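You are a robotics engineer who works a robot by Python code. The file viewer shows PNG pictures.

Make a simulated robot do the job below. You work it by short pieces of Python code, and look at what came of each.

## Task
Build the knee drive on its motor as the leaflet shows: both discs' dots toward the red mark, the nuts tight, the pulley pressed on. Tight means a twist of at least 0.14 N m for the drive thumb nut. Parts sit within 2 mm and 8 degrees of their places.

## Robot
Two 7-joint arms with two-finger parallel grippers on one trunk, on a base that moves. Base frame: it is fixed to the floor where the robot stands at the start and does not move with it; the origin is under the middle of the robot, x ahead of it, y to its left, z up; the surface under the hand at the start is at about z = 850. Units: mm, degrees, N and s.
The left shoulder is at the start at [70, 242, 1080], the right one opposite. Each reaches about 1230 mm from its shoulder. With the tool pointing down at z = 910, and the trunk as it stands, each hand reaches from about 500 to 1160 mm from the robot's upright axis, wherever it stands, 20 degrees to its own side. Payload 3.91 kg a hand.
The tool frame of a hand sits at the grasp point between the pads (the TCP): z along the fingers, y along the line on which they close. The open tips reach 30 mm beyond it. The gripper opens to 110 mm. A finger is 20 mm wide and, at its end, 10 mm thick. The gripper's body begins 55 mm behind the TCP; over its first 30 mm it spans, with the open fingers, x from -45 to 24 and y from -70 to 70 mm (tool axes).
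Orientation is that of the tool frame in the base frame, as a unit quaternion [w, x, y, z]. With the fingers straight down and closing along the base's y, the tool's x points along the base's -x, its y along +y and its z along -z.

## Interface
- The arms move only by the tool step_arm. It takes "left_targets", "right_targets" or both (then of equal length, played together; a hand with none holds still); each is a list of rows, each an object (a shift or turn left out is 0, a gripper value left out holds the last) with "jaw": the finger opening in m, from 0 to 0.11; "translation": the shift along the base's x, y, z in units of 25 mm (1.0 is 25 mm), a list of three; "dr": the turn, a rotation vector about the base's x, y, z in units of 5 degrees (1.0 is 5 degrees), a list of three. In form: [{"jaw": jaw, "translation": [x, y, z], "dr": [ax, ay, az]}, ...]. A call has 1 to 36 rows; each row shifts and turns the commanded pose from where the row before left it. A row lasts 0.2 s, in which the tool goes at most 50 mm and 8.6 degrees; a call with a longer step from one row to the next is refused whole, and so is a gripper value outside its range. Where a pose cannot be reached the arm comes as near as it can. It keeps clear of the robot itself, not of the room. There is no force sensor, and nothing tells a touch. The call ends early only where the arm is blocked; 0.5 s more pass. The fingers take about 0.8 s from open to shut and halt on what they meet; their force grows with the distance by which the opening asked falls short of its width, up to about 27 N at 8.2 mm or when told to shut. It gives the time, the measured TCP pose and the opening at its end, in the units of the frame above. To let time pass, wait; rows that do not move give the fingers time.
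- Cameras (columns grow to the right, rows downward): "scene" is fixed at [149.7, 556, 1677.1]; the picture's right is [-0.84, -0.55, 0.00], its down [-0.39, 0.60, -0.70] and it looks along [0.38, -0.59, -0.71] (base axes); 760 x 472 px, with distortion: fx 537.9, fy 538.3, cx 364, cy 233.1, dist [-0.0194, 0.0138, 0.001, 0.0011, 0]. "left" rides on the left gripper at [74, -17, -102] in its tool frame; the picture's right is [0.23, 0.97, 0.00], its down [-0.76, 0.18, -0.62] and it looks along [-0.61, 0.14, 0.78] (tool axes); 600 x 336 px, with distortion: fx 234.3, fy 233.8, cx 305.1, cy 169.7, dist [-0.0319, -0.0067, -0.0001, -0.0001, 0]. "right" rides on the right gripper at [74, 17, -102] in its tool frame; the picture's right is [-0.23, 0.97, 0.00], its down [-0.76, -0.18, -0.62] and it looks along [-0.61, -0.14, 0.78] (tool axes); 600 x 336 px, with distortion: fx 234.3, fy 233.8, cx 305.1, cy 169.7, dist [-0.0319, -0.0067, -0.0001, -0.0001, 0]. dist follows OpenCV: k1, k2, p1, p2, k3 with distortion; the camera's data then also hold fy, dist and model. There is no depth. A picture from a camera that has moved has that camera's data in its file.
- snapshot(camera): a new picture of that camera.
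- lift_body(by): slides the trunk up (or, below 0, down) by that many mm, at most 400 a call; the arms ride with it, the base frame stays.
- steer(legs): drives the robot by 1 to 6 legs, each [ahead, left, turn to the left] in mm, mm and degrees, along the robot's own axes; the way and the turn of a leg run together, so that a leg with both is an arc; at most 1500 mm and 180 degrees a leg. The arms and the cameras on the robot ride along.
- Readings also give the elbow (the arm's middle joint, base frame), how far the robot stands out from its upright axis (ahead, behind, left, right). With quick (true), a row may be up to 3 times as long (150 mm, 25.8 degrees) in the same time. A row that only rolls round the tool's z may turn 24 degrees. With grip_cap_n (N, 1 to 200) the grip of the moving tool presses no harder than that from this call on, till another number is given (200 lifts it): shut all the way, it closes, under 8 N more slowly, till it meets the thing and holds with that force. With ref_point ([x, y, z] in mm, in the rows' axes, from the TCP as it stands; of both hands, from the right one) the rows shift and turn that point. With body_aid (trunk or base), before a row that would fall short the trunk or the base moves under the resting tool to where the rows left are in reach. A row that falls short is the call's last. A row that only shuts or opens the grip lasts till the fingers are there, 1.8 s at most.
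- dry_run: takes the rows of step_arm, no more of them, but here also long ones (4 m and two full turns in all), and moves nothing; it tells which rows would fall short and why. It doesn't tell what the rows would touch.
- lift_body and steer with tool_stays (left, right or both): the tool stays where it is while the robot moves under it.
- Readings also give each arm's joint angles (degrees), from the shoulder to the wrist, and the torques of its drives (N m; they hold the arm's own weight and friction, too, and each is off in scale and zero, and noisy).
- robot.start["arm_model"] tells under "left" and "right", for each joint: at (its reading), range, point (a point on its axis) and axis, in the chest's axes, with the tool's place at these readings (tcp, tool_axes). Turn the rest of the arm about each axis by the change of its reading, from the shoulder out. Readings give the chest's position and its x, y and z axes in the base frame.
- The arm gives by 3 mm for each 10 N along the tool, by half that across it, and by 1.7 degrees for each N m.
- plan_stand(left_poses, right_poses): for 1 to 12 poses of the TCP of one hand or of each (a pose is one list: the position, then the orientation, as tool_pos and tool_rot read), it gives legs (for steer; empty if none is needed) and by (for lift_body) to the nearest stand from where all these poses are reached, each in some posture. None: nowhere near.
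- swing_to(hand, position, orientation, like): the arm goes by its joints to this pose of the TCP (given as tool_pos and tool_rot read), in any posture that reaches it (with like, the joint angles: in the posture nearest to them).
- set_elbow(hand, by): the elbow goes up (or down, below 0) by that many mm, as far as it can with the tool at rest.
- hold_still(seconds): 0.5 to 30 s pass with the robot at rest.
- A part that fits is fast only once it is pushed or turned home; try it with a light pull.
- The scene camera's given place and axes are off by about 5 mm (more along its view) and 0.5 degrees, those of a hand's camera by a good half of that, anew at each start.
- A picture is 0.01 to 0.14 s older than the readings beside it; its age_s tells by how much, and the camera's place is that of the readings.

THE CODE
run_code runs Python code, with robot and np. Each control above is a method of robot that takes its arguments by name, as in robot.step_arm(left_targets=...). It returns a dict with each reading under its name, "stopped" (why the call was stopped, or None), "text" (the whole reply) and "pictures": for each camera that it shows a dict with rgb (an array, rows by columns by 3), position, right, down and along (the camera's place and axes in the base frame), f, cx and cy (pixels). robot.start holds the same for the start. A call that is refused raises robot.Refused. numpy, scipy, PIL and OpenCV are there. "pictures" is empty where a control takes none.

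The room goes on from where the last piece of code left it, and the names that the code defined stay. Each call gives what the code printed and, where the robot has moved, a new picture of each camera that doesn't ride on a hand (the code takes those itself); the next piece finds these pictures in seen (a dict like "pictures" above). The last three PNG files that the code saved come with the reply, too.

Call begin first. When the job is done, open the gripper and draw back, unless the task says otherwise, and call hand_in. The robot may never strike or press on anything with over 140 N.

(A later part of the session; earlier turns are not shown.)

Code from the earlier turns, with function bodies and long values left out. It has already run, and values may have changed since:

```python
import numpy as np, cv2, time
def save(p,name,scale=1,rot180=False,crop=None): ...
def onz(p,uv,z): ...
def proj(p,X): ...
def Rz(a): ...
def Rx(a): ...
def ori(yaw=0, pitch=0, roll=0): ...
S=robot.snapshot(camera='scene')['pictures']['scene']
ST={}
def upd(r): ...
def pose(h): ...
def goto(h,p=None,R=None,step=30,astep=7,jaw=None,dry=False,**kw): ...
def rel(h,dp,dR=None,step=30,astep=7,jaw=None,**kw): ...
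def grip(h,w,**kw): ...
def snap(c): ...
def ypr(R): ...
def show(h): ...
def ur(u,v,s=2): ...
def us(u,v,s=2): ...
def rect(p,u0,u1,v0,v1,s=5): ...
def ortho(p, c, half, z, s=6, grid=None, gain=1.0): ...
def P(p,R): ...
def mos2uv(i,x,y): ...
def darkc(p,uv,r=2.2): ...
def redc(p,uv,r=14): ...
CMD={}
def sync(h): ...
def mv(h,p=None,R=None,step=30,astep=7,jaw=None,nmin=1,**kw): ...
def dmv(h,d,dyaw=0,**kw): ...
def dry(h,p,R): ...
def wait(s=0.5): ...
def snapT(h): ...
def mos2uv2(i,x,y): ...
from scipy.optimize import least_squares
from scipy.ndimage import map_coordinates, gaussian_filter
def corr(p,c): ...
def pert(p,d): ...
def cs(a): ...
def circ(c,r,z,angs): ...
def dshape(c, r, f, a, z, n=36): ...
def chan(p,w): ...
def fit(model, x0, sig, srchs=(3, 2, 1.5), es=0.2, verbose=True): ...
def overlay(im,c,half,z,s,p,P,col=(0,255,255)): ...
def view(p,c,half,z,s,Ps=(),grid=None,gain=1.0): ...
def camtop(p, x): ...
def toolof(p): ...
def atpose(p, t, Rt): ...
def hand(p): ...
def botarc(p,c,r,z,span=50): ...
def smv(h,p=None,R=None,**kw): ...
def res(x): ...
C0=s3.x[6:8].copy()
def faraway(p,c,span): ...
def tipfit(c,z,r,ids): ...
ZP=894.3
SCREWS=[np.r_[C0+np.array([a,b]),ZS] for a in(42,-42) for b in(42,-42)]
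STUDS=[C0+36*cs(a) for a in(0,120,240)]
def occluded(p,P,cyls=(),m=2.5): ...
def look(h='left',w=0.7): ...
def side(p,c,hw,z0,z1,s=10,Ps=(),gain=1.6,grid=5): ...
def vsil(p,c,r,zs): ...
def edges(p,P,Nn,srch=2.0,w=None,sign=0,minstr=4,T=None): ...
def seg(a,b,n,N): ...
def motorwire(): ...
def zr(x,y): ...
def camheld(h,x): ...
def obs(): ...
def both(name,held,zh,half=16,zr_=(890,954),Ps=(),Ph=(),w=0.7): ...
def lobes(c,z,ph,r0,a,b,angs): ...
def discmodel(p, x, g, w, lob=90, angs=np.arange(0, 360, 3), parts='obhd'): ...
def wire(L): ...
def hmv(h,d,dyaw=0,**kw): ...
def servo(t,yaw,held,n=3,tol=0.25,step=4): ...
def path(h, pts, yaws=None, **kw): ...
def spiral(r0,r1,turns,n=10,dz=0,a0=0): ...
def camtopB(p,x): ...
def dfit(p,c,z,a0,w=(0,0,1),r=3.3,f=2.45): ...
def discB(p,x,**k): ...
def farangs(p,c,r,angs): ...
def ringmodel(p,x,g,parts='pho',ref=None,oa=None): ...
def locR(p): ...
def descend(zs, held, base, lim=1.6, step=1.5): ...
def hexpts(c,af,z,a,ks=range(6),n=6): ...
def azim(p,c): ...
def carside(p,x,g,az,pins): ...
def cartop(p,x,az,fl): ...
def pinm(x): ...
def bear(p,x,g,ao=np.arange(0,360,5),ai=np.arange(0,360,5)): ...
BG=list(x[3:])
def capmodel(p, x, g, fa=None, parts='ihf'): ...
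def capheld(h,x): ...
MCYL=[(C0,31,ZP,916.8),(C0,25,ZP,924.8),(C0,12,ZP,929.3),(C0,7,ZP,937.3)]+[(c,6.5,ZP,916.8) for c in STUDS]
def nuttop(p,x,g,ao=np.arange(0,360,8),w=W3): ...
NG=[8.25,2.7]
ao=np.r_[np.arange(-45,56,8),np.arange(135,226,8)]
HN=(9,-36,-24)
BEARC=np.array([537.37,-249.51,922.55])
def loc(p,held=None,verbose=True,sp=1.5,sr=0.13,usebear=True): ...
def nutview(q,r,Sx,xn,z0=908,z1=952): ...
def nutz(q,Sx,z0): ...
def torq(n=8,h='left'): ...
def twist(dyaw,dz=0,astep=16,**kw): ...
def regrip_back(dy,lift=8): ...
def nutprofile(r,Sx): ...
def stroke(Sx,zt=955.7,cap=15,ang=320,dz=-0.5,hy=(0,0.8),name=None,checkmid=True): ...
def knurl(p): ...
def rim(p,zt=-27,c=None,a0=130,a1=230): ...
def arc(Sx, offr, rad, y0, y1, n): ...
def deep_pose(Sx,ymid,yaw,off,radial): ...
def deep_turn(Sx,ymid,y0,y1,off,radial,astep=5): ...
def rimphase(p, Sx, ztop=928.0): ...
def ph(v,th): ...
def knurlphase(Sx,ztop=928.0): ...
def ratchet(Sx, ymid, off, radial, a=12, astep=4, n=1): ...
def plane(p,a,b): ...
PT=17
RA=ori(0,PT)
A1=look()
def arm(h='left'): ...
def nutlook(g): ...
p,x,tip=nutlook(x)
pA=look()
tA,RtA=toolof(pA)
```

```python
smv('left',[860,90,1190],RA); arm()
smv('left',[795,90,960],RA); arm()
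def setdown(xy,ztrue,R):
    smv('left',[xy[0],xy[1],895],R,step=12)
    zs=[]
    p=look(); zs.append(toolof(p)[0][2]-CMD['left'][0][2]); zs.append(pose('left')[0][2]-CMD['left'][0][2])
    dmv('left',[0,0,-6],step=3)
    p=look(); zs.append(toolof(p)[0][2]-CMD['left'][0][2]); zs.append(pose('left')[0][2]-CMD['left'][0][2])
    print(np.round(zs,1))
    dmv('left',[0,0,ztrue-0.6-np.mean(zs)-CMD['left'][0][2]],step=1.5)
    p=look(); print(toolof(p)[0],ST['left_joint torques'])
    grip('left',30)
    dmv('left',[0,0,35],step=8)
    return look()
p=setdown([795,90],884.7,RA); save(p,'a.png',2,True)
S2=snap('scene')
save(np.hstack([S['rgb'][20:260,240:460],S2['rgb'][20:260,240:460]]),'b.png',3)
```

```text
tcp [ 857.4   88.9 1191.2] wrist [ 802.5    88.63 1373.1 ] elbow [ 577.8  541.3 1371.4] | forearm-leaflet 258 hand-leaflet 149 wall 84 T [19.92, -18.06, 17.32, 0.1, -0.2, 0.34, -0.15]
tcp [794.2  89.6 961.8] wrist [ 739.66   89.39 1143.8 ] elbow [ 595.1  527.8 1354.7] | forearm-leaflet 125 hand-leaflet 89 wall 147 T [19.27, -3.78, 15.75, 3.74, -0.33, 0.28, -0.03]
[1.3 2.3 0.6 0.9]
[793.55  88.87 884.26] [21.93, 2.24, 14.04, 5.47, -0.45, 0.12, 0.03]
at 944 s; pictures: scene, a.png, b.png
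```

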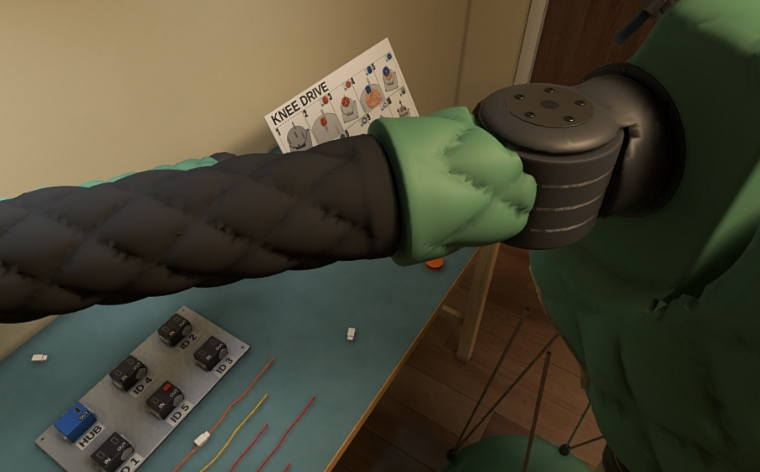

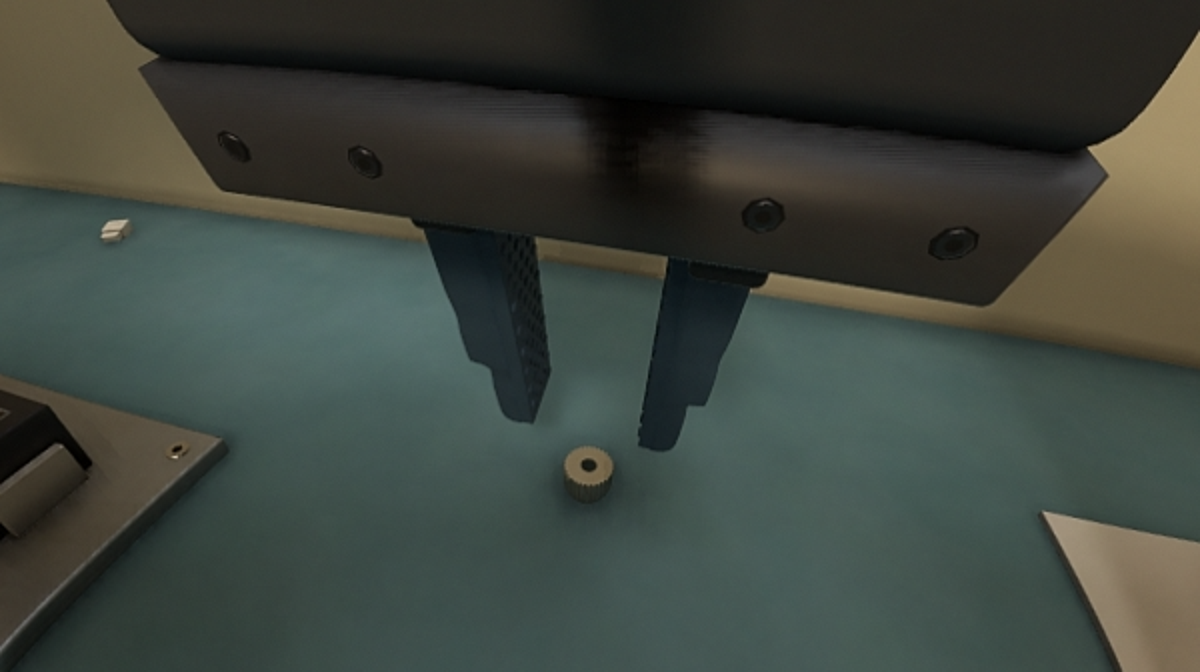

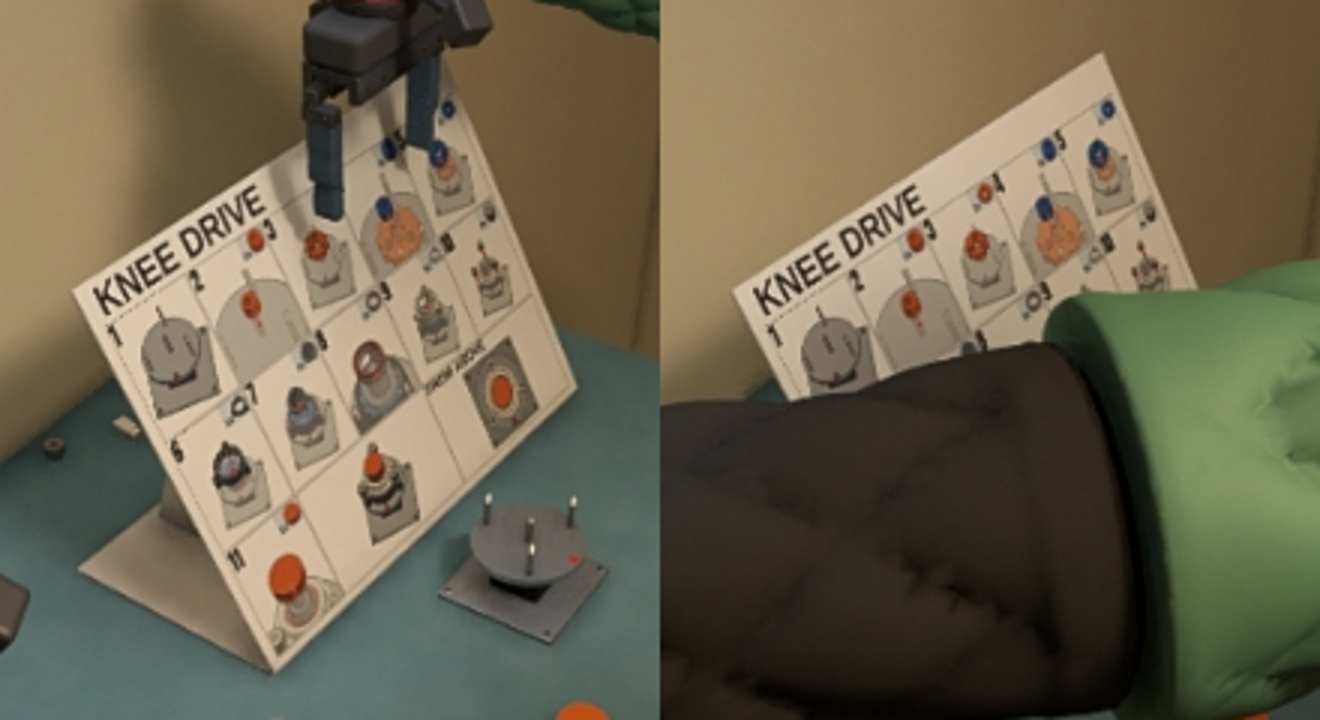

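```python
RB=ori(0,12)
smv('left',[860,90,1190],RB); arm()
smv('left',[900,-150,1200],RB); arm()
smv('left',[918,-300,1190],RB,jaw=28); arm()
for z in (1100,1040,980,930):
    smv('left',[921,-300,z],RB,step=15); 
    if arm()<25: break
p,x,tip=nutlook([929.7,-300.3]); save(p,'a.png',2,True)
```

```text
tcp [ 858.1   88.9 1190.9] wrist [ 818.03   88.64 1376.63] elbow [ 583.8  539.5 1371. ] | forearm-leaflet 262 hand-leaflet 152 wall 78 T [20.29, -6.56, 17.25, -0.13, -0.21, 0.32, -0.04]
tcp [ 898.3 -150.5 1199.5] wrist [ 858.23 -150.76 1385.23] elbow [ 723.3  338.  1416. ] | forearm-leaflet 234 hand-leaflet 150 wall 38 T [39.3, -5.45, 19.66, -1.02, -0.19, 0.29, -0.08]
tcp [ 916.4 -300.9 1190.2] wrist [ 876.74 -301.5  1376.01] elbow [ 760.3  192.9 1422.4] | forearm-leaflet 234 hand-leaflet 152 wall 20 T [48.9, -4.3, 19.94, -1.66, -0.33, 0.3, -0.09]
tcp [ 920.3 -303.1 1100.5] wrist [ 880.64 -303.7  1286.31] elbow [ 764.1  186.1 1382.3] | forearm-leaflet 156 hand-leaflet 70 wall 16 T [47.55, -2.0, 18.08, -1.29, -0.1, 0.06, 0.05]
tcp [ 918.  -303.1 1040.3] wrist [ 878.34 -303.7  1226.11] elbow [ 770.   176.1 1363.9] | forearm-leaflet 106 hand-leaflet 23 wall 18 T [49.87, -0.95, 18.83, -0.66, -0.42, -0.08, 0.08]
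tcp [ 918.6 -300.7  978.6] wrist [ 878.94 -301.3  1164.41] elbow [ 765.5  167.2 1333. ] | forearm-leaflet 66 hand-leaflet 42 wall 17 T [50.53, 0.48, 18.28, 0.77, -0.23, 0.23, 0.01]
tcp [ 920.5 -302.4  929.9] wrist [ 880.84 -303.   1115.71] elbow [ 765.9  157.1 1310.8] | forearm-leaflet 46 hand-leaflet 79 wall 15 T [51.41, 3.08, 17.71, 0.05, -0.2, 0.32, 0.04]
fit [ 930.37 -301.04  861.5 ] n 69 of 69 mad 0.1
tip [ 926.51 -300.31  900.8 ] nut-tip [  3.86  -0.73 -39.3 ] cmd-t [ 0.75  0.39 -0.14] read [ 0.15 -2.01  0.16]
at 959 s; pictures: scene, a.png
```

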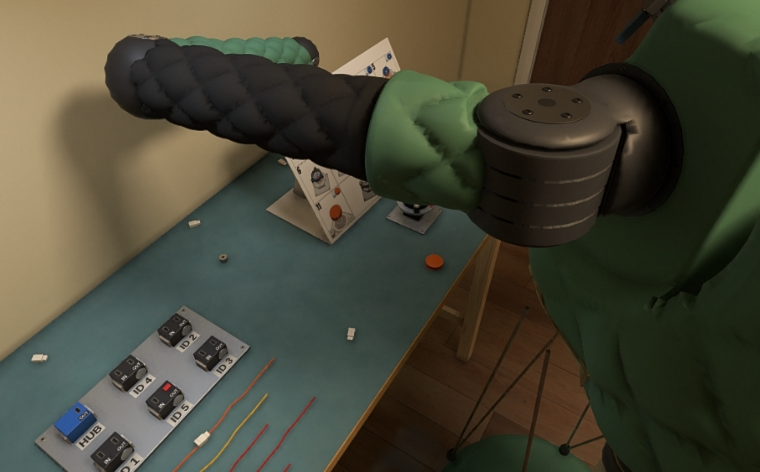

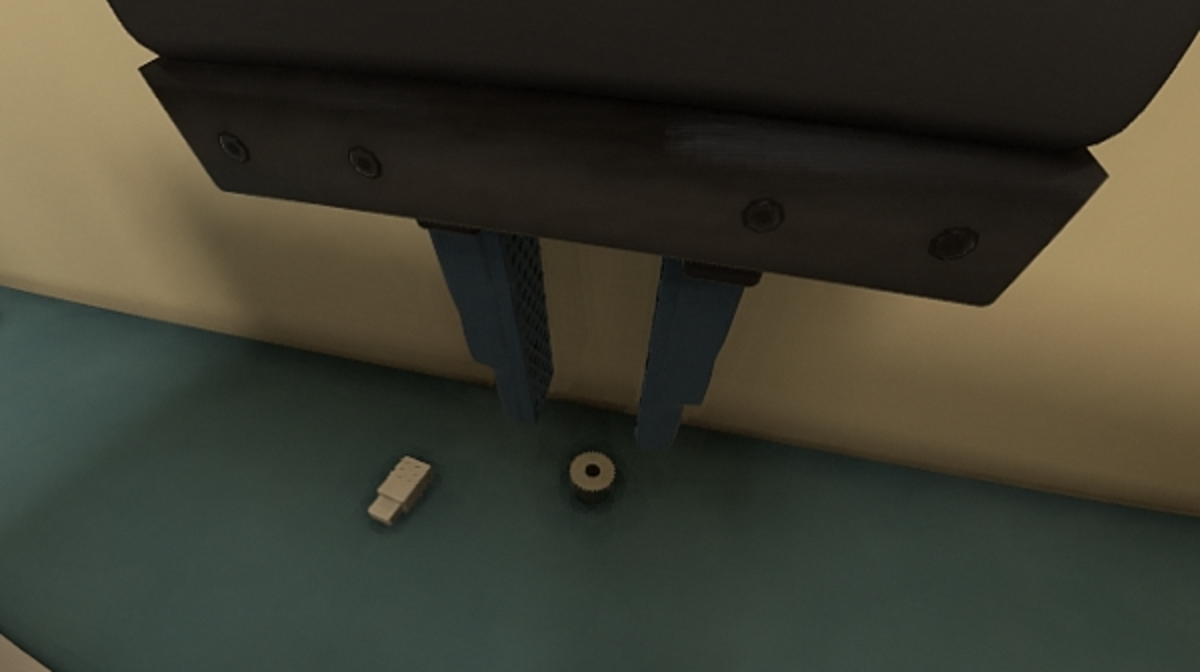

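```python
dmv('left',[x[0]-1-tip[0],x[1]-tip[1]-.2,878-tip[2]],step=8); assert arm()>20
p,x,tip=nutlook(x)
dmv('left',[x[0]-1-tip[0],x[1]-tip[1]-.2,863-tip[2]],step=5); assert arm()>16
p,x,tip=nutlook(x)
dmv('left',[x[0]-1-tip[0],x[1]-tip[1]-.2,855.8-tip[2]],step=3); arm()
p,x,tip=nutlook(x)
assert abs(x[0]-tip[0])<4 and abs(x[1]-tip[1])<2 and 4<861.5-tip[2]<7.5
grip('left',20); grip('left',0); print(ST['left_width'])
pB=look(); tB=toolof(pB)[0]; print(tB); save(pB,'a.png',5,True,(230,50,380,160))
for z in (900,960,1020,1080,1190):
    smv('left',[923,-300,z],RB,step=15); arm()
```

```text
tcp [ 922.5 -301.1  907.2] wrist [ 882.84 -301.7  1093.01] elbow [ 765.3  148.4 1295. ] | forearm-leaflet 34 hand-leaflet 101 wall 13 T [50.18, 2.58, 18.32, 0.49, -0.34, 0.16, 0.03]
fit [ 928.41 -300.07  861.5 ] n 69 of 69 mad 0.11
tip [ 928.55 -300.65  877.56] nut-tip [ -0.13   0.58 -16.06] cmd-t [ 1.59 -0.19  0.31] read [ 0.32 -0.36  0.51]
tcp [ 921.3 -301.2  893.7] wrist [ 881.64 -301.8  1079.51] elbow [ 763.6  143.7 1295.5] | forearm-leaflet 27 hand-leaflet 113 wall 15 T [50.16, 2.84, 17.17, 0.17, -0.22, 0.17, 0.1]
fit [ 929.25 -300.07  861.5 ] n 69 of 69 mad 0.11
tip [ 927.78 -300.01  862.91] nut-tip [ 1.46 -0.06 -1.4 ] cmd-t [ 1.2  -0.43  0.4 ] read [ 0.27 -1.18  0.95]
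tcp [ 921.8 -303.3  884.9] wrist [ 882.14 -303.9  1070.71] elbow [ 764.7  142.6 1288.6] | forearm-leaflet 23 hand-leaflet 121 wall 14 T [50.27, 2.2, 16.91, 0.99, -0.38, 0.2, 0.07]
fit [ 929.62 -300.09  861.5 ] n 69 of 69 mad 0.2
tip [ 928.58 -300.75  856.48] nut-tip [1.04 0.66 5.02] cmd-t [ 0.86  0.01 -0.28] read [-0.53 -2.48 -0.82]
15.8
[ 923.12 -300.33  885.52]
tcp [ 922.9 -302.   900.4] wrist [ 882.46 -301.5  1086.05] elbow [ 763.7  149.  1295. ] | forearm-leaflet 30 hand-leaflet 107 wall 13 T [49.83, 2.23, 17.52, 0.48, -0.05, 0.32, -0.19]
tcp [ 921.5 -301.8  960.3] wrist [ 881.06 -301.34 1145.95] elbow [ 766.1  161.3 1322.2] | forearm-leaflet 59 hand-leaflet 55 wall 15 T [49.72, 0.28, 18.32, -0.24, -0.21, 0.2, -0.07]
tcp [ 922.9 -301.1 1020. ] wrist [ 882.46 -300.64 1205.65] elbow [ 765.5  175.5 1352.8] | forearm-leaflet 94 hand-leaflet 21 wall 14 T [48.62, -0.8, 18.26, -0.86, -0.2, 0.01, 0.09]
tcp [ 921.2 -302.  1079.2] wrist [ 880.4  -301.46 1264.77] elbow [ 767.4  181.5 1380.1] | forearm-leaflet 137 hand-leaflet 54 wall 15 T [49.54, -1.66, 19.23, -1.12, -0.31, 0.23, -0.18]
tcp [ 921.9 -301.8 1190.5] wrist [ 881.46 -301.68 1376.15] elbow [ 760.   191.9 1427.4] | forearm-leaflet 236 hand-leaflet 153 wall 14 T [48.65, -3.94, 20.22, -1.43, -0.34, 0.19, -0.15]
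at 972 s; pictures: scene, a.png
```

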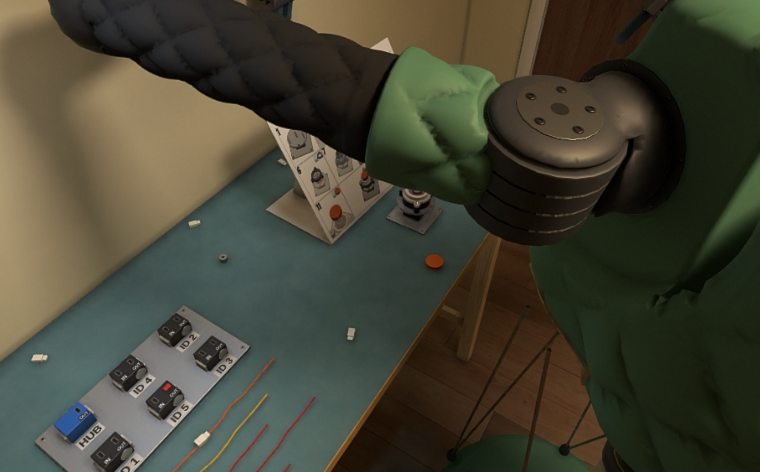

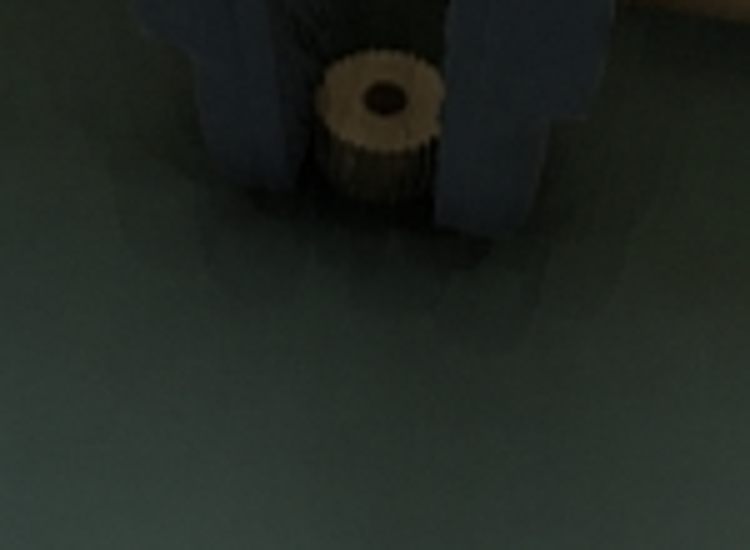

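```python
smv('left',[820,-220,1220],RB); arm()
r=upd(robot.steer(legs=[[0,0,34.8],[-110,-8,0]])); print(r['robot x, y, heading'],r['left_tool_pos'],r['right_tool_pos'],r['left_elbow'])
r=upd(robot.lift_body(by=-130)); print(r['chest position'],r['left_tool_pos'],r['right_tool_pos'],ST['left_width'])
pl=look('left'); pr=look('right',0); CMD['left']=toolof(pl); CMD['right']=toolof(pr)
smv('left',[560,110,960],RB); arm()
p=setdown([560,110],885.2,RB); save(p,'a.png',2,True)
```

```text
tcp [ 819.  -222.6 1219.8] wrist [ 778.93 -222.52 1405.53] elbow [ 739.1  283.3 1437.3] | forearm-leaflet 246 hand-leaflet 153 wall 117 T [41.55, -6.43, 17.95, -1.72, -0.15, 0.15, -0.17]
[-80.0, -40.5, 0.1] [674.4, 257.7, 1222.1] [450.7, -403.4, 1178.9] [325.4, 627.5, 1437.3]
[-70.8, -38.5, 1234.9] [673.5, 258.5, 1091.5] [450.4, -403.9, 1048.2] 15.8
tcp [560.9 107.9 959.3] wrist [ 521.98  107.07 1145.27] elbow [ 380.9  582.4 1256.8] | forearm-leaflet 278 hand-leaflet 235 wall 375 T [39.47, -1.19, 17.85, 0.73, -0.2, 0.18, -0.05]
[ 0.1  0.5  0.3 -0.6]
[561.65 109.38 885.26] [39.46, -0.43, 15.87, 2.2, -0.04, 0.34, -0.04]
at 991 s; pictures: scene, a.png
```

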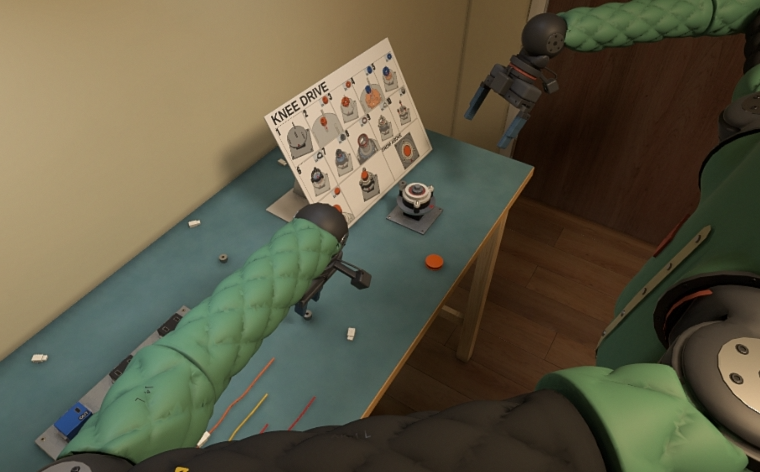

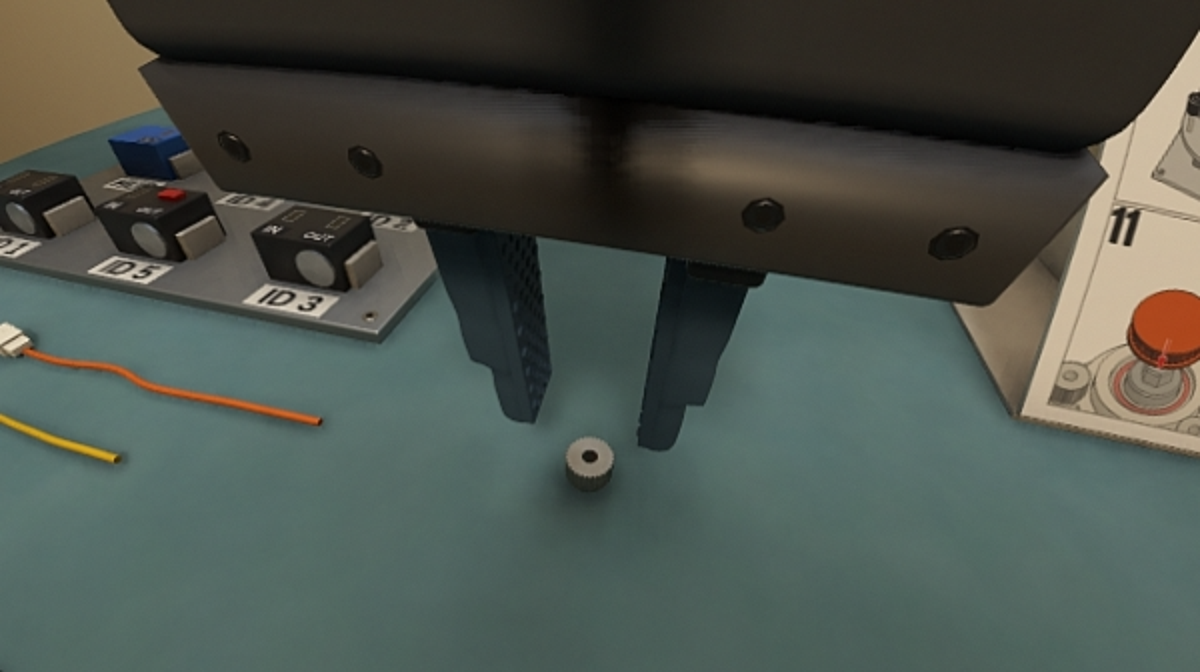

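```python
def picknut(xy):
    smv('left',[xy[0],xy[1],915],ori(0),jaw=28)
    g=np.array(xy,float)
    for zt in (893,885.9):
        p=look(); t=toolof(p)[0]
        x=fit(lambda x:[(a,b,c,{}) for a,b,c,o in nuttop(p,x,NG)],[g[0],g[1],861.5],[3,3,.01],srchs=(4,2,1.5)); g=x[:2]
        zz=(t[2]+pose('left')[0][2])/2
        dmv('left',[x[0]-t[0],x[1]-t[1]-.25,zt-zz],step=5)
    p=look(); t=toolof(p)[0]; zz=(t[2]+pose('left')[0][2])/2; h=hand(p)
    x=fit(lambda x:[(a,b,c,{}) for a,b,c,o in nuttop(h,x,NG)],[0,0,861.5-zz],[3,3,.01])
    if abs(x[0])>0.6: dmv('left',[x[0],0,0])
    grip('left',20,grip_cap_n=200); grip('left',0); print(ST['left_width'])
    dmv('left',[0,0,8],step=4); dmv('left',[0,0,115])
    h=hand(look()); xn=fit(lambda x_:[(a,b,c,{}) for a,b,c,o in nuttop(h,x_,NG,ao)],[0,0.2,x[2]],[2,2,.01],srchs=(2,1.5,1))
    return xn
g=onz(p,ur(590,456),861.5); print(g)
to2=np.r_[C0-162*cs(40),927]; Ro2=ori(51,43)
smv('right',to2+[0,-15,60],Ro2); smv('right',to2,Ro2); show('right')
xn=picknut(g[:2])
MCYL.append((STUDS[0],8.4,916,928.2))
S2_=STUDS[2]
smv('left',[520,-100,1005],ori(0))
smv('left',[S2_[0],S2_[1],1000],ori(0))
smv('left',[S2_[0],S2_[1],970],ori(0),step=10)
q=loc(look(),HN,sp=3)
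def locO(r):
    d=np.zeros(6); sg=np.array([2,2,2,.2,.2,.2]); V=dict(T=(0,0,1.))
    for it in range(3):
        r1=pert(r,d); pts=[(X,darkc(r,proj(r1,X),2.0)) for X in (SCREWS[2],SCREWS[3],SCREWS[1])]
        G=[(*vsil(r1,C0,12,[926.5,927.5]),V),(*circ(C0,43,ZP-5,np.arange(170,290,6)),{}),(*circ(C0,31,911.5,np.r_[np.arange(140,222,6),np.arange(260,300,6)]),{})][2:]
        E=[edges(r1,P,Nn,2.5,**o) for P,Nn,o in G]
        s=least_squares(lambda d:np.concatenate([(proj(pert(r,d),X)-u)/0.4 for X,u in pts]+[((proj(pert(r,d),g[0])-e[0])*e[1]).sum(1)[e[2]]/0.5 for g,e in zip(G,E)]+[d/sg]),d,loss='soft_l1'); d=s.x
    return pert(r,d),d
r,dO=locO(look('right',0)); print(dO)
save(np.hstack([side(r,C0,55,850,960,6,motorwire(),1.3),cv2.resize(nutview(q,r,S2_,xn),(660,660))]),'a.png')
```

```text
[570.16 109.47 861.5 ]
right [ 410.3 -354.   925.9] ypr [51.18 43.1  -0.22] w 110.2 q [52.3, 90.6, -79.7, 142.1, 61.7, -30.3, 7.9] t 992.6
fit [568.11 110.5  861.5 ] n 69 of 69 mad 0.11
fit [568.98 110.23 861.5 ] n 69 of 69 mad 0.11
fit [ -0.77   0.13 -22.77] n 69 of 69 mad 0.11
15.8
fit [  0.7    0.32 -22.77] n 48 of 49 mad 0.1
loc [ 521.61 -280.66  970.31] ypr [-0.29 -0.35 -0.29] | -cmd [2.3  0.21 0.31] | sd [0.58 0.47 0.38] pts [0.32, 0.16, 0.16] e [8, 21, 17]
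[-1.05  0.21  0.03 -0.02  0.03 -0.06]
at 1009 s; pictures: scene, a.png
```

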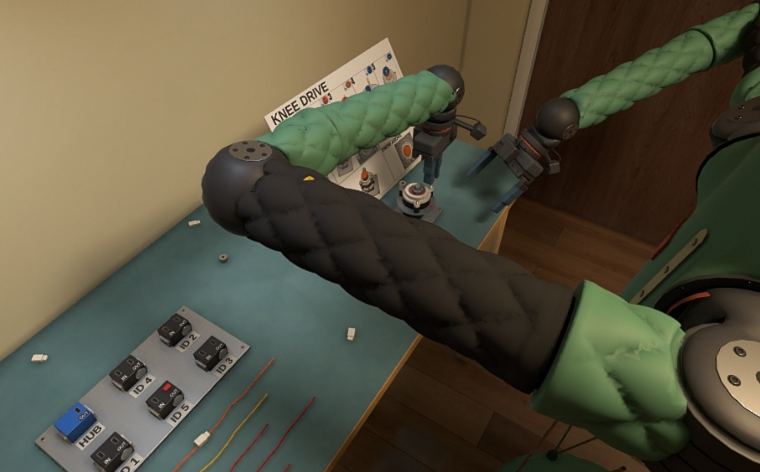

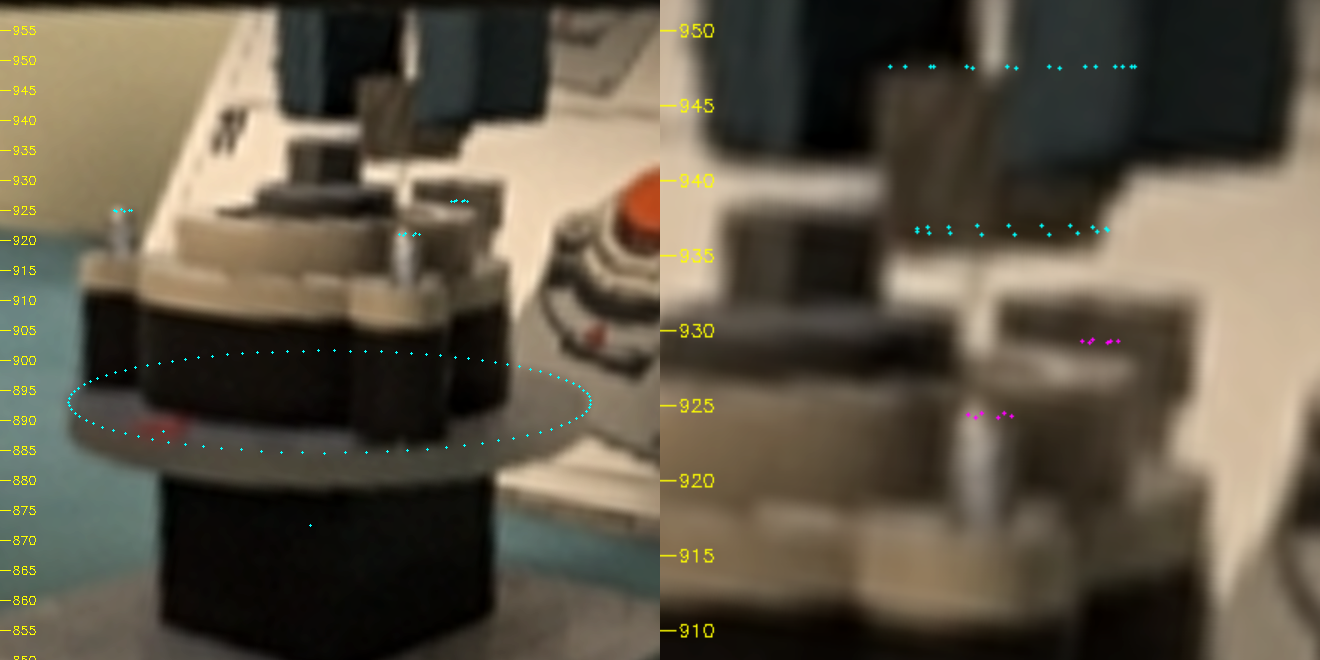

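```python
def obs(): return pert(look('right',0),dO+np.r_[0.45,-0.5,0,0,0,0]*-1*0)
xn=np.array([1.0,0.35,-23.4])
Y=-120
tg=np.r_[S2_,0]-Rz(Y).apply(xn)
smv('left',[tg[0]-1,tg[1],968],ori(Y),astep=8)
q=servo([tg[0],tg[1],961.3],Y,HN,n=3,tol=0.4,step=3); r=obs()
im1=nutview(q,r,S2_,xn)
save(np.hstack([im1,view(q,S2_,44,917,5,[circ(S2_,2.5,917,np.arange(0,360,20))[0],circ(BEARC,BG[0],BEARC[2],np.arange(0,360,10))[0]],10,1.2)]),'a.png',1.5)
```

```text
loc [ 519.09 -279.19  968.77] ypr [-120.07    0.17   -0.51] | -cmd [0.58 0.64 0.77] | sd [0.28 0.24 0.23] pts [0.91, 0.07] e [54, 60, 39]
loc [ 518.77 -280.05  961.16] ypr [-120.04    0.12   -0.49] | -cmd [-0.15  0.41  0.63] | sd [0.27 0.23 0.22] pts [1.02, 0.07] e [45, 60, 39]
loc [ 519.5  -279.55  960.94] ypr [-119.96    0.09   -0.6 ] | -cmd [-0.16  0.69  0.27] | sd [0.34 0.27 0.22] pts [] e [44, 60, 39]
at 1016 s; pictures: scene, a.png
```

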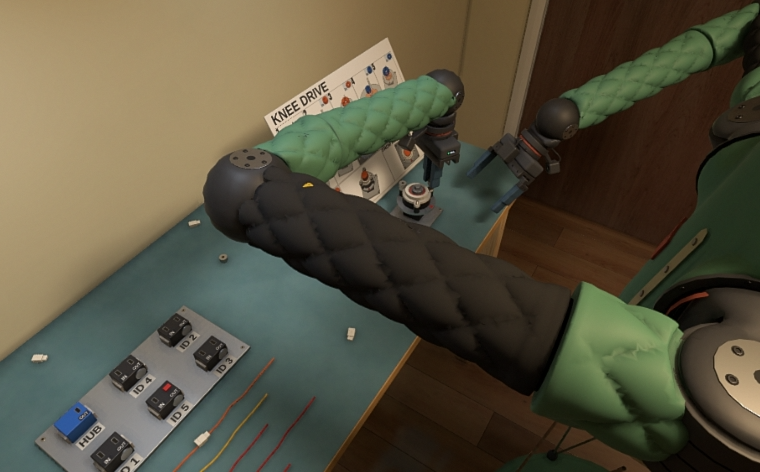

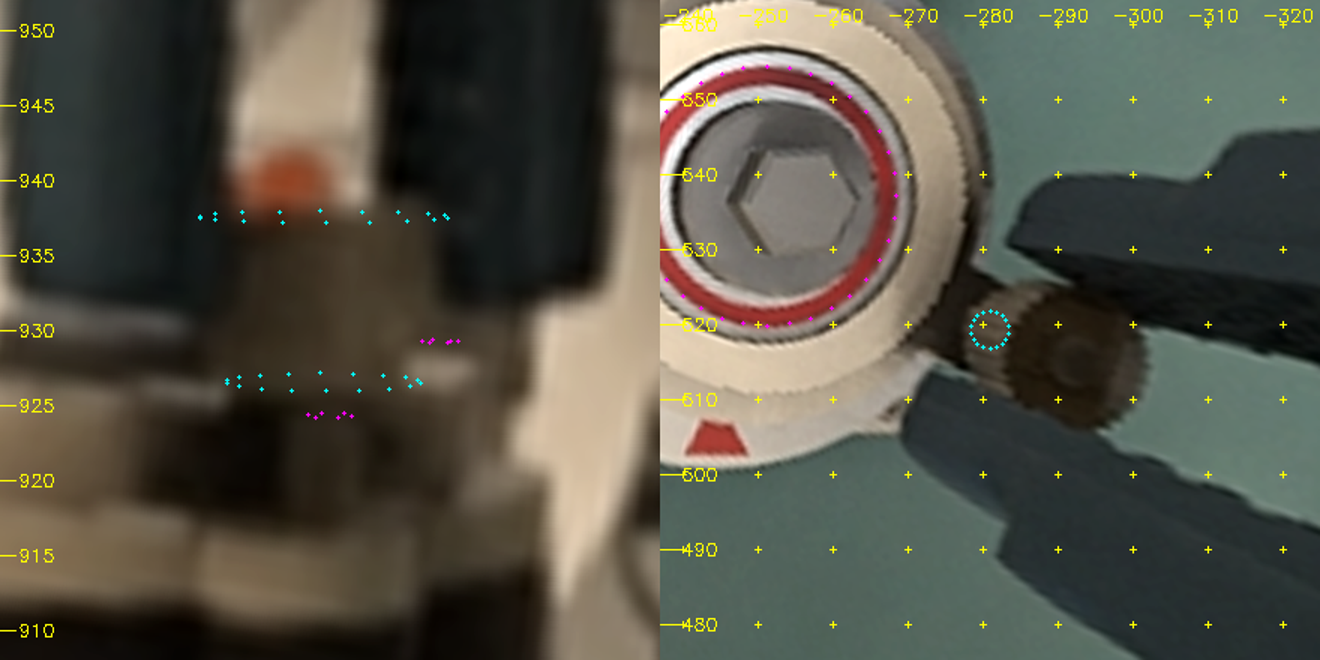

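```python
base=toolof(q)[0][2]-CMD['left'][0][2]
ok,q=descend([958,955.4],HN,base,step=1,lim=1.3); r=obs()
im1=nutview(q,r,S2_,xn); print(ok,ST['left_joint torques'])
assert ok
grip('left',21.5); dmv('left',[0,0,8],step=4)
r=obs(); print(nutprofile(r,S2_)); im2=nutview(q,r,S2_,xn)
twist(62-Y,0,astep=22); show('left')
q=loc(look(),HN); r=obs()
save(np.hstack([im1,im2,nutview(q,r,S2_,xn)]),'a.png')
```

```text
loc [ 519.62 -279.74  958.14] ypr [-119.99    0.15   -0.57] | -cmd [-0.04  0.5   0.41] | sd [0.34 0.26 0.22] pts [] e [44, 60, 39]
loc [ 519.8  -279.75  955.32] ypr [-119.93    0.23   -0.44] | -cmd [0.14 0.48 0.19] | sd [0.32 0.26 0.21] pts [] e [41, 60, 38]
True [47.6, 1.51, 18.59, 1.08, 0.17, -0.25, -0.04]
931.55
left [ 519.5 -280.   964.5] ypr [62.16 -0.14  0.22] w 22.1 q [93.6, 4.9, -101.2, 102.2, 90.9, -78.3, 159.0] t 1024.9
loc [ 520.54 -279.3   964.01] ypr [62.19 -0.4   0.24] | -cmd [0.88 0.94 0.88] | sd [0.48 0.67 0.37] pts [0.16, 0.14] e [7, 18, 20]
at 1026 s; pictures: scene, a.png
```

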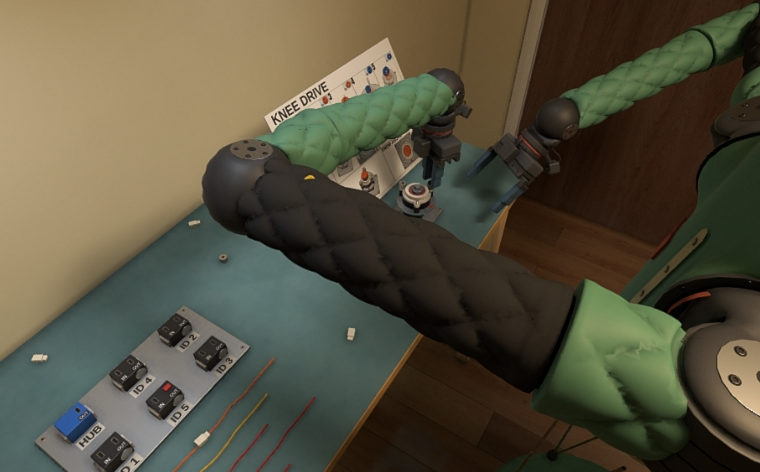

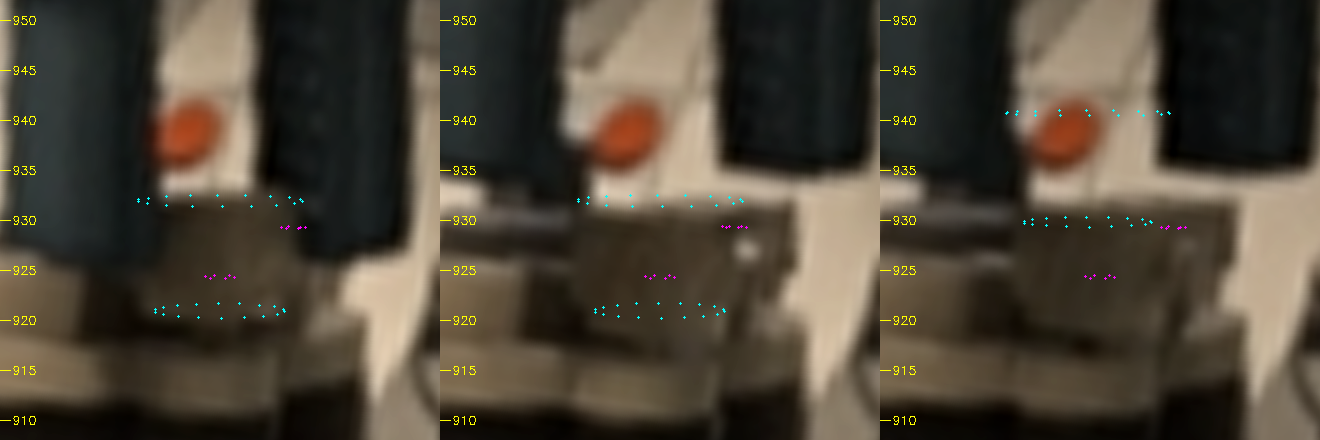

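```python
def nutprofile(r,Sx):
    im=side(r,Sx,22,908,952,10,[],1.0,None).astype(float).mean(2)
    pr=im[:,PC[0]:PC[1]].mean(1); g=-(np.gradient(gaussian_filter(pr,3))); k=g[180:280].argmax()+180
    return 952-(k+.5)/10
PC=(165,200)
ims=[]
for i,zt in enumerate((956,955.8,955.5,955.3)):
    z,r=stroke(S2_,zt=zt,hy=(0,0.4)); ims.append(side(r,S2_,17,910,944,11,[],1.5))
save(np.hstack(ims),'a.png')
```

```text
loc [ 519.38 -280.74  956.56] ypr [62.18 -0.45  0.23] | -cmd [0.74 1.19 1.38] | sd [0.46 0.66 0.33] pts [0.11, 0.17] e [8, 25, 20]
w 16.1 15.8 T [-0.08, 0.78, -0.11] [-0.19, 0.34, 0.02] [-0.09  0.58 -0.01] j7 -161.0
nut top 932.05
loc [ 519.19 -281.23  955.91] ypr [61.71 -0.34  0.28] | -cmd [0.63 0.79 1.82] | sd [0.47 0.57 0.34] pts [0.16, 0.2] e [7, 23, 21]
w 15.8 15.7 T [-0.06, 1.07, 0.06] [0.69, 0.02, -0.09] [ 0.53  0.25 -0.03] j7 -160.8
nut top 931.95
loc [ 519.41 -281.55  955.39] ypr [61.61 -0.23  0.27] | -cmd [0.86 0.67 2.1 ] | sd [0.47 0.66 0.35] pts [0.18, 0.18] e [7, 24, 20]
w 15.7 15.6 T [0.38, 1.23, -0.05] [0.17, 0.63, 0.08] [-0.03  0.96 -0.  ] j7 -161.2
nut top 931.75
loc [ 519.73 -281.4   955.52] ypr [61.99 -0.22  0.31] | -cmd [1.42 0.74 3.15] | sd [0.47 0.58 0.33] pts [0.18, 0.14] e [7, 23, 20]
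w 15.5 15.4 T [-0.24, 1.69, 0.05] [0.38, 0.1, -0.04] [ 0.57  0.05 -0.01] j7 -161.1
nut top 931.55
at 1087 s; pictures: scene, a.png
```

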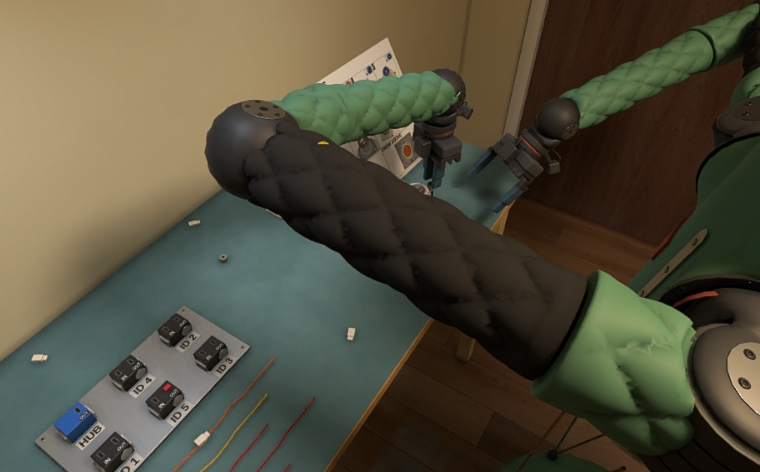

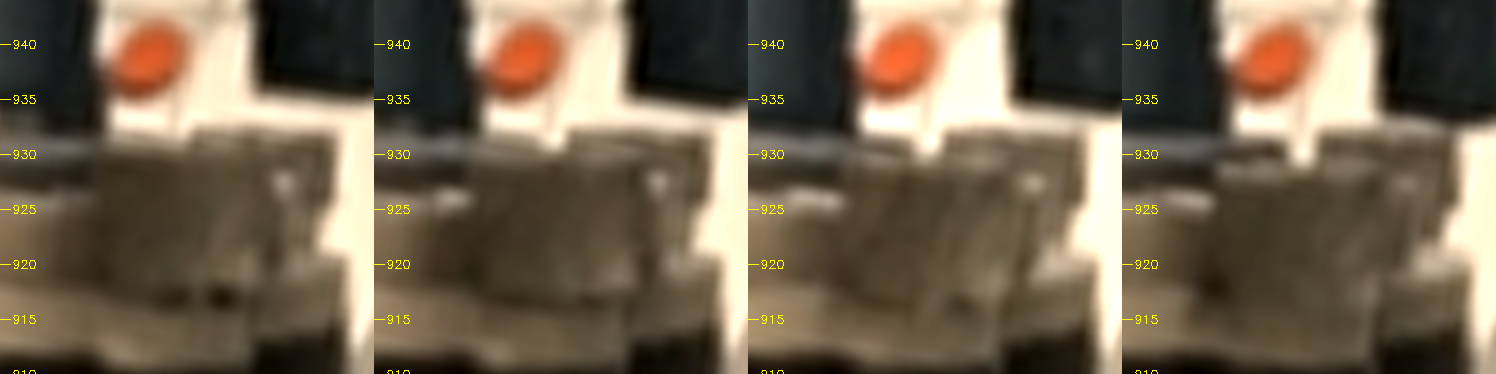

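```python
ims=[]
z,r=stroke(S2_,zt=955.1,dz=-0.3,hy=(0,0.4)); ims.append(side(r,S2_,17,910,944,11,[],1.5))
z,r=stroke(S2_,zt=955.0,dz=-0.1,cap=200,hy=(0,0.4)); ims.append(side(r,S2_,17,910,944,11,[],1.5))
y_now=ypr(CMD['left'][1])[0]
YM2=-120
twist(YM2-y_now,0,astep=20)
tg=deep_pose(S2_,YM2,YM2,3,240)
q=servo([tg[0],tg[1],960],YM2,HN,n=2,tol=0.4); q=servo([tg[0],tg[1],949],YM2,HN,n=1,step=3)
r=obs(); ims.append(side(r,S2_,17,910,944,11,[],1.5))
print(knurlphase(S2_))
ims.append(view(loc(look(w=0),HN),S2_,17,928,11,[],None,1.5))
save(np.hstack(ims),'a.png')
```

```text
loc [ 518.99 -281.47  955.31] ypr [61.65 -0.15  0.18] | -cmd [0.56 0.37 2.85] | sd [0.46 0.52 0.32] pts [0.16, 0.12] e [7, 22, 20]
w 15.9 15.7 T [1.0, 0.36, -0.06] [0.84, 0.94, -0.07] [0.94 0.96 0.02] j7 -161.2
nut top 931.35
loc [ 519.27 -281.69  955.31] ypr [61.83 -0.35  0.08] | -cmd [0.34 0.64 2.86] | sd [0.48 0.72 0.36] pts [0.18, 0.18] e [8, 23, 20]
w 15.2 16.1 T [1.01, 0.17, -0.13] [0.38, 1.21, -0.27] [ 0.48  1.01 -0.02] j7 -161.2
nut top 931.55
loc [ 518.39 -281.86  962.7 ] ypr [-120.11    0.21   -0.51] | -cmd [-0.54  0.08  2.35] | sd [0.26 0.24 0.22] pts [1.02, 0.1] e [50, 60, 40]
loc [ 517.44 -283.52  959.96] ypr [-120.04    0.27   -0.52] | -cmd [-0.69 -0.1   2.31] | sd [0.35 0.25 0.23] pts [1.05] e [56, 60, 40]
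loc [ 517.41 -283.5   960.03] ypr [-120.03    0.26   -0.48] | -cmd [-0.72 -0.08  2.38] | sd [0.35 0.24 0.23] pts [1.01] e [55, 60, 40]
loc [ 517.66 -283.28  949.01] ypr [-119.95    0.21   -0.57] | -cmd [-0.65 -0.02  2.39] | sd [0.31 0.25 0.21] pts [] e [35, 60, 38]
(0.61, 0.5)
loc [ 517.67 -283.28  949.  ] ypr [-119.95    0.2    -0.59] | -cmd [-0.64 -0.03  2.38] | sd [0.31 0.25 0.21] pts [] e [35, 60, 38]
at 1124 s; pictures: scene, a.png
```

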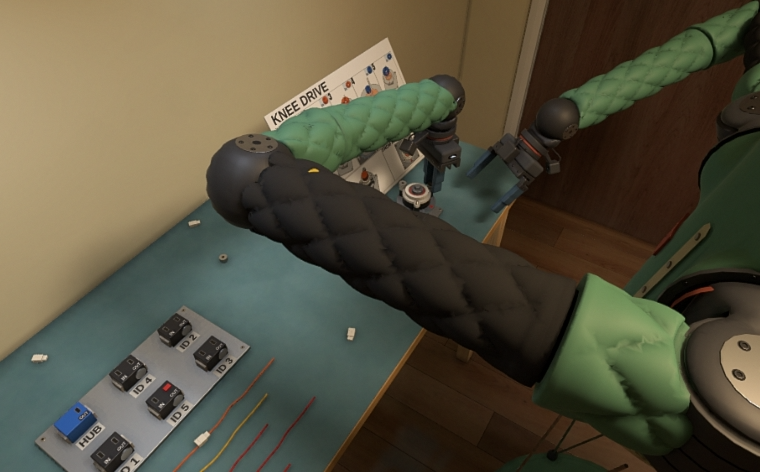

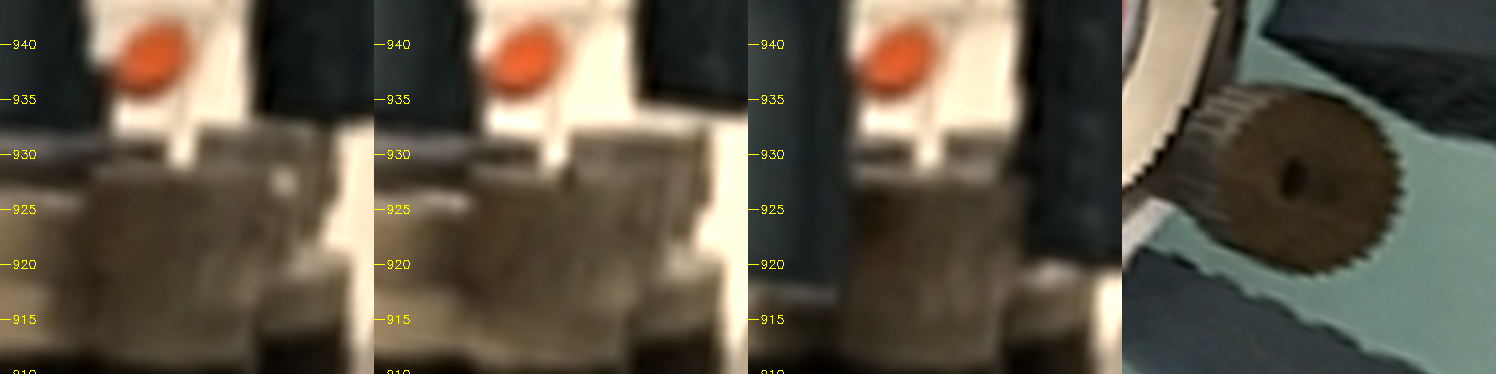

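```python
print('a8.5',ratchet(S2_,YM2,3,240,a=8.5,astep=4.3,n=4))
print('a15',ratchet(S2_,YM2,3,240,a=15,astep=8,n=4))
q=loc(look(),HN)
```

```text
a8.5 [(0.74, -1.7), (0.61, -2.2), (0.64, -2.9), (0.75, -3.0)]
a15 [(0.54, -2.4), (0.72, -3.7), (0.57, -2.9), (0.67, -4.7)]
loc [ 516.98 -283.47  948.32] ypr [-120.33   -0.02   -0.72] | -cmd [-1.33 -0.22  1.7 ] | sd [0.31 0.25 0.2 ] pts [] e [36, 60, 38]
at 1165 s; pictures: scene
```

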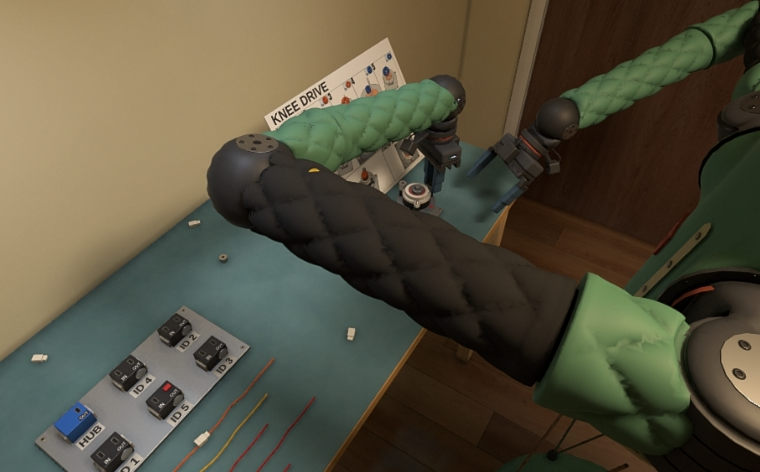

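```python
dmv('left',[0,0,30],step=6)
q=loc(look(),HN); CMD['left']=(toolof(q)[0],CMD['left'][1])
MCYL.append((STUDS[2],8.4,916,928.2))
smv('left',[520,-200,1020],ori(-60),astep=8)
smv('left',[600,90,1020],ori(0),astep=8)
smv('left',[805,89,960],ori(0))
xn=picknut([805,89])
S1_=STUDS[1]
smv('left',[600,90,1010],ori(0))
smv('left',[520,-100,1005],ori(0))
smv('left',[S1_[0],S1_[1],1000],ori(0))
smv('left',[S1_[0],S1_[1],968],ori(0),step=10)
q=loc(look(),HN); r=obs(); im0=nutview(q,r,S1_,xn)
smv('left',None,ori(-110),astep=8)
q=loc(look(),HN); r=obs(); im1=nutview(q,r,S1_,xn)
smv('left',None,ori(-220),astep=8)
q=loc(look(),HN); r=obs(); im2=nutview(q,r,S1_,xn)
save(np.hstack([im0,im1,im2]),'a.png')
```

```text
loc [ 516.97 -283.78  978.93] ypr [-120.38    0.03   -0.56] | -cmd [-1.35 -0.52  2.3 ] | sd [0.27 0.24 0.24] pts [0.62, 0.1, 0.01] e [56, 60, 43]
fit [804.02  90.37 861.5 ] n 69 of 69 mad 0.11
fit [803.23  89.44 861.5 ] n 69 of 69 mad 0.2
fit [ -0.97  -0.38 -22.62] n 69 of 69 mad 0.1
15.4
fit [  0.24   0.36 -22.62] n 47 of 49 mad 0.18
loc [ 520.76 -217.64  968.79] ypr [-0.59 -0.41 -0.03] | -cmd [1.44 0.88 0.79] | sd [0.66 0.38 0.45] pts [0.42, 0.3, 0.15] e [5, 30, 25]
loc [ 519.16 -216.78  967.8 ] ypr [-110.49   -0.14    0.11] | -cmd [-0.15  1.74 -0.2 ] | sd [0.46 0.46 0.4 ] pts [0.1, 0.04] e [8, 6, 2]
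loc [ 519.24 -216.07  967.27] ypr [139.82  -0.14  -0.  ] | -cmd [-0.07  2.45 -0.73] | sd [0.27 0.34 0.19] pts [0.16] e [48, 60, 39]
at 1200 s; pictures: scene, a.png
```

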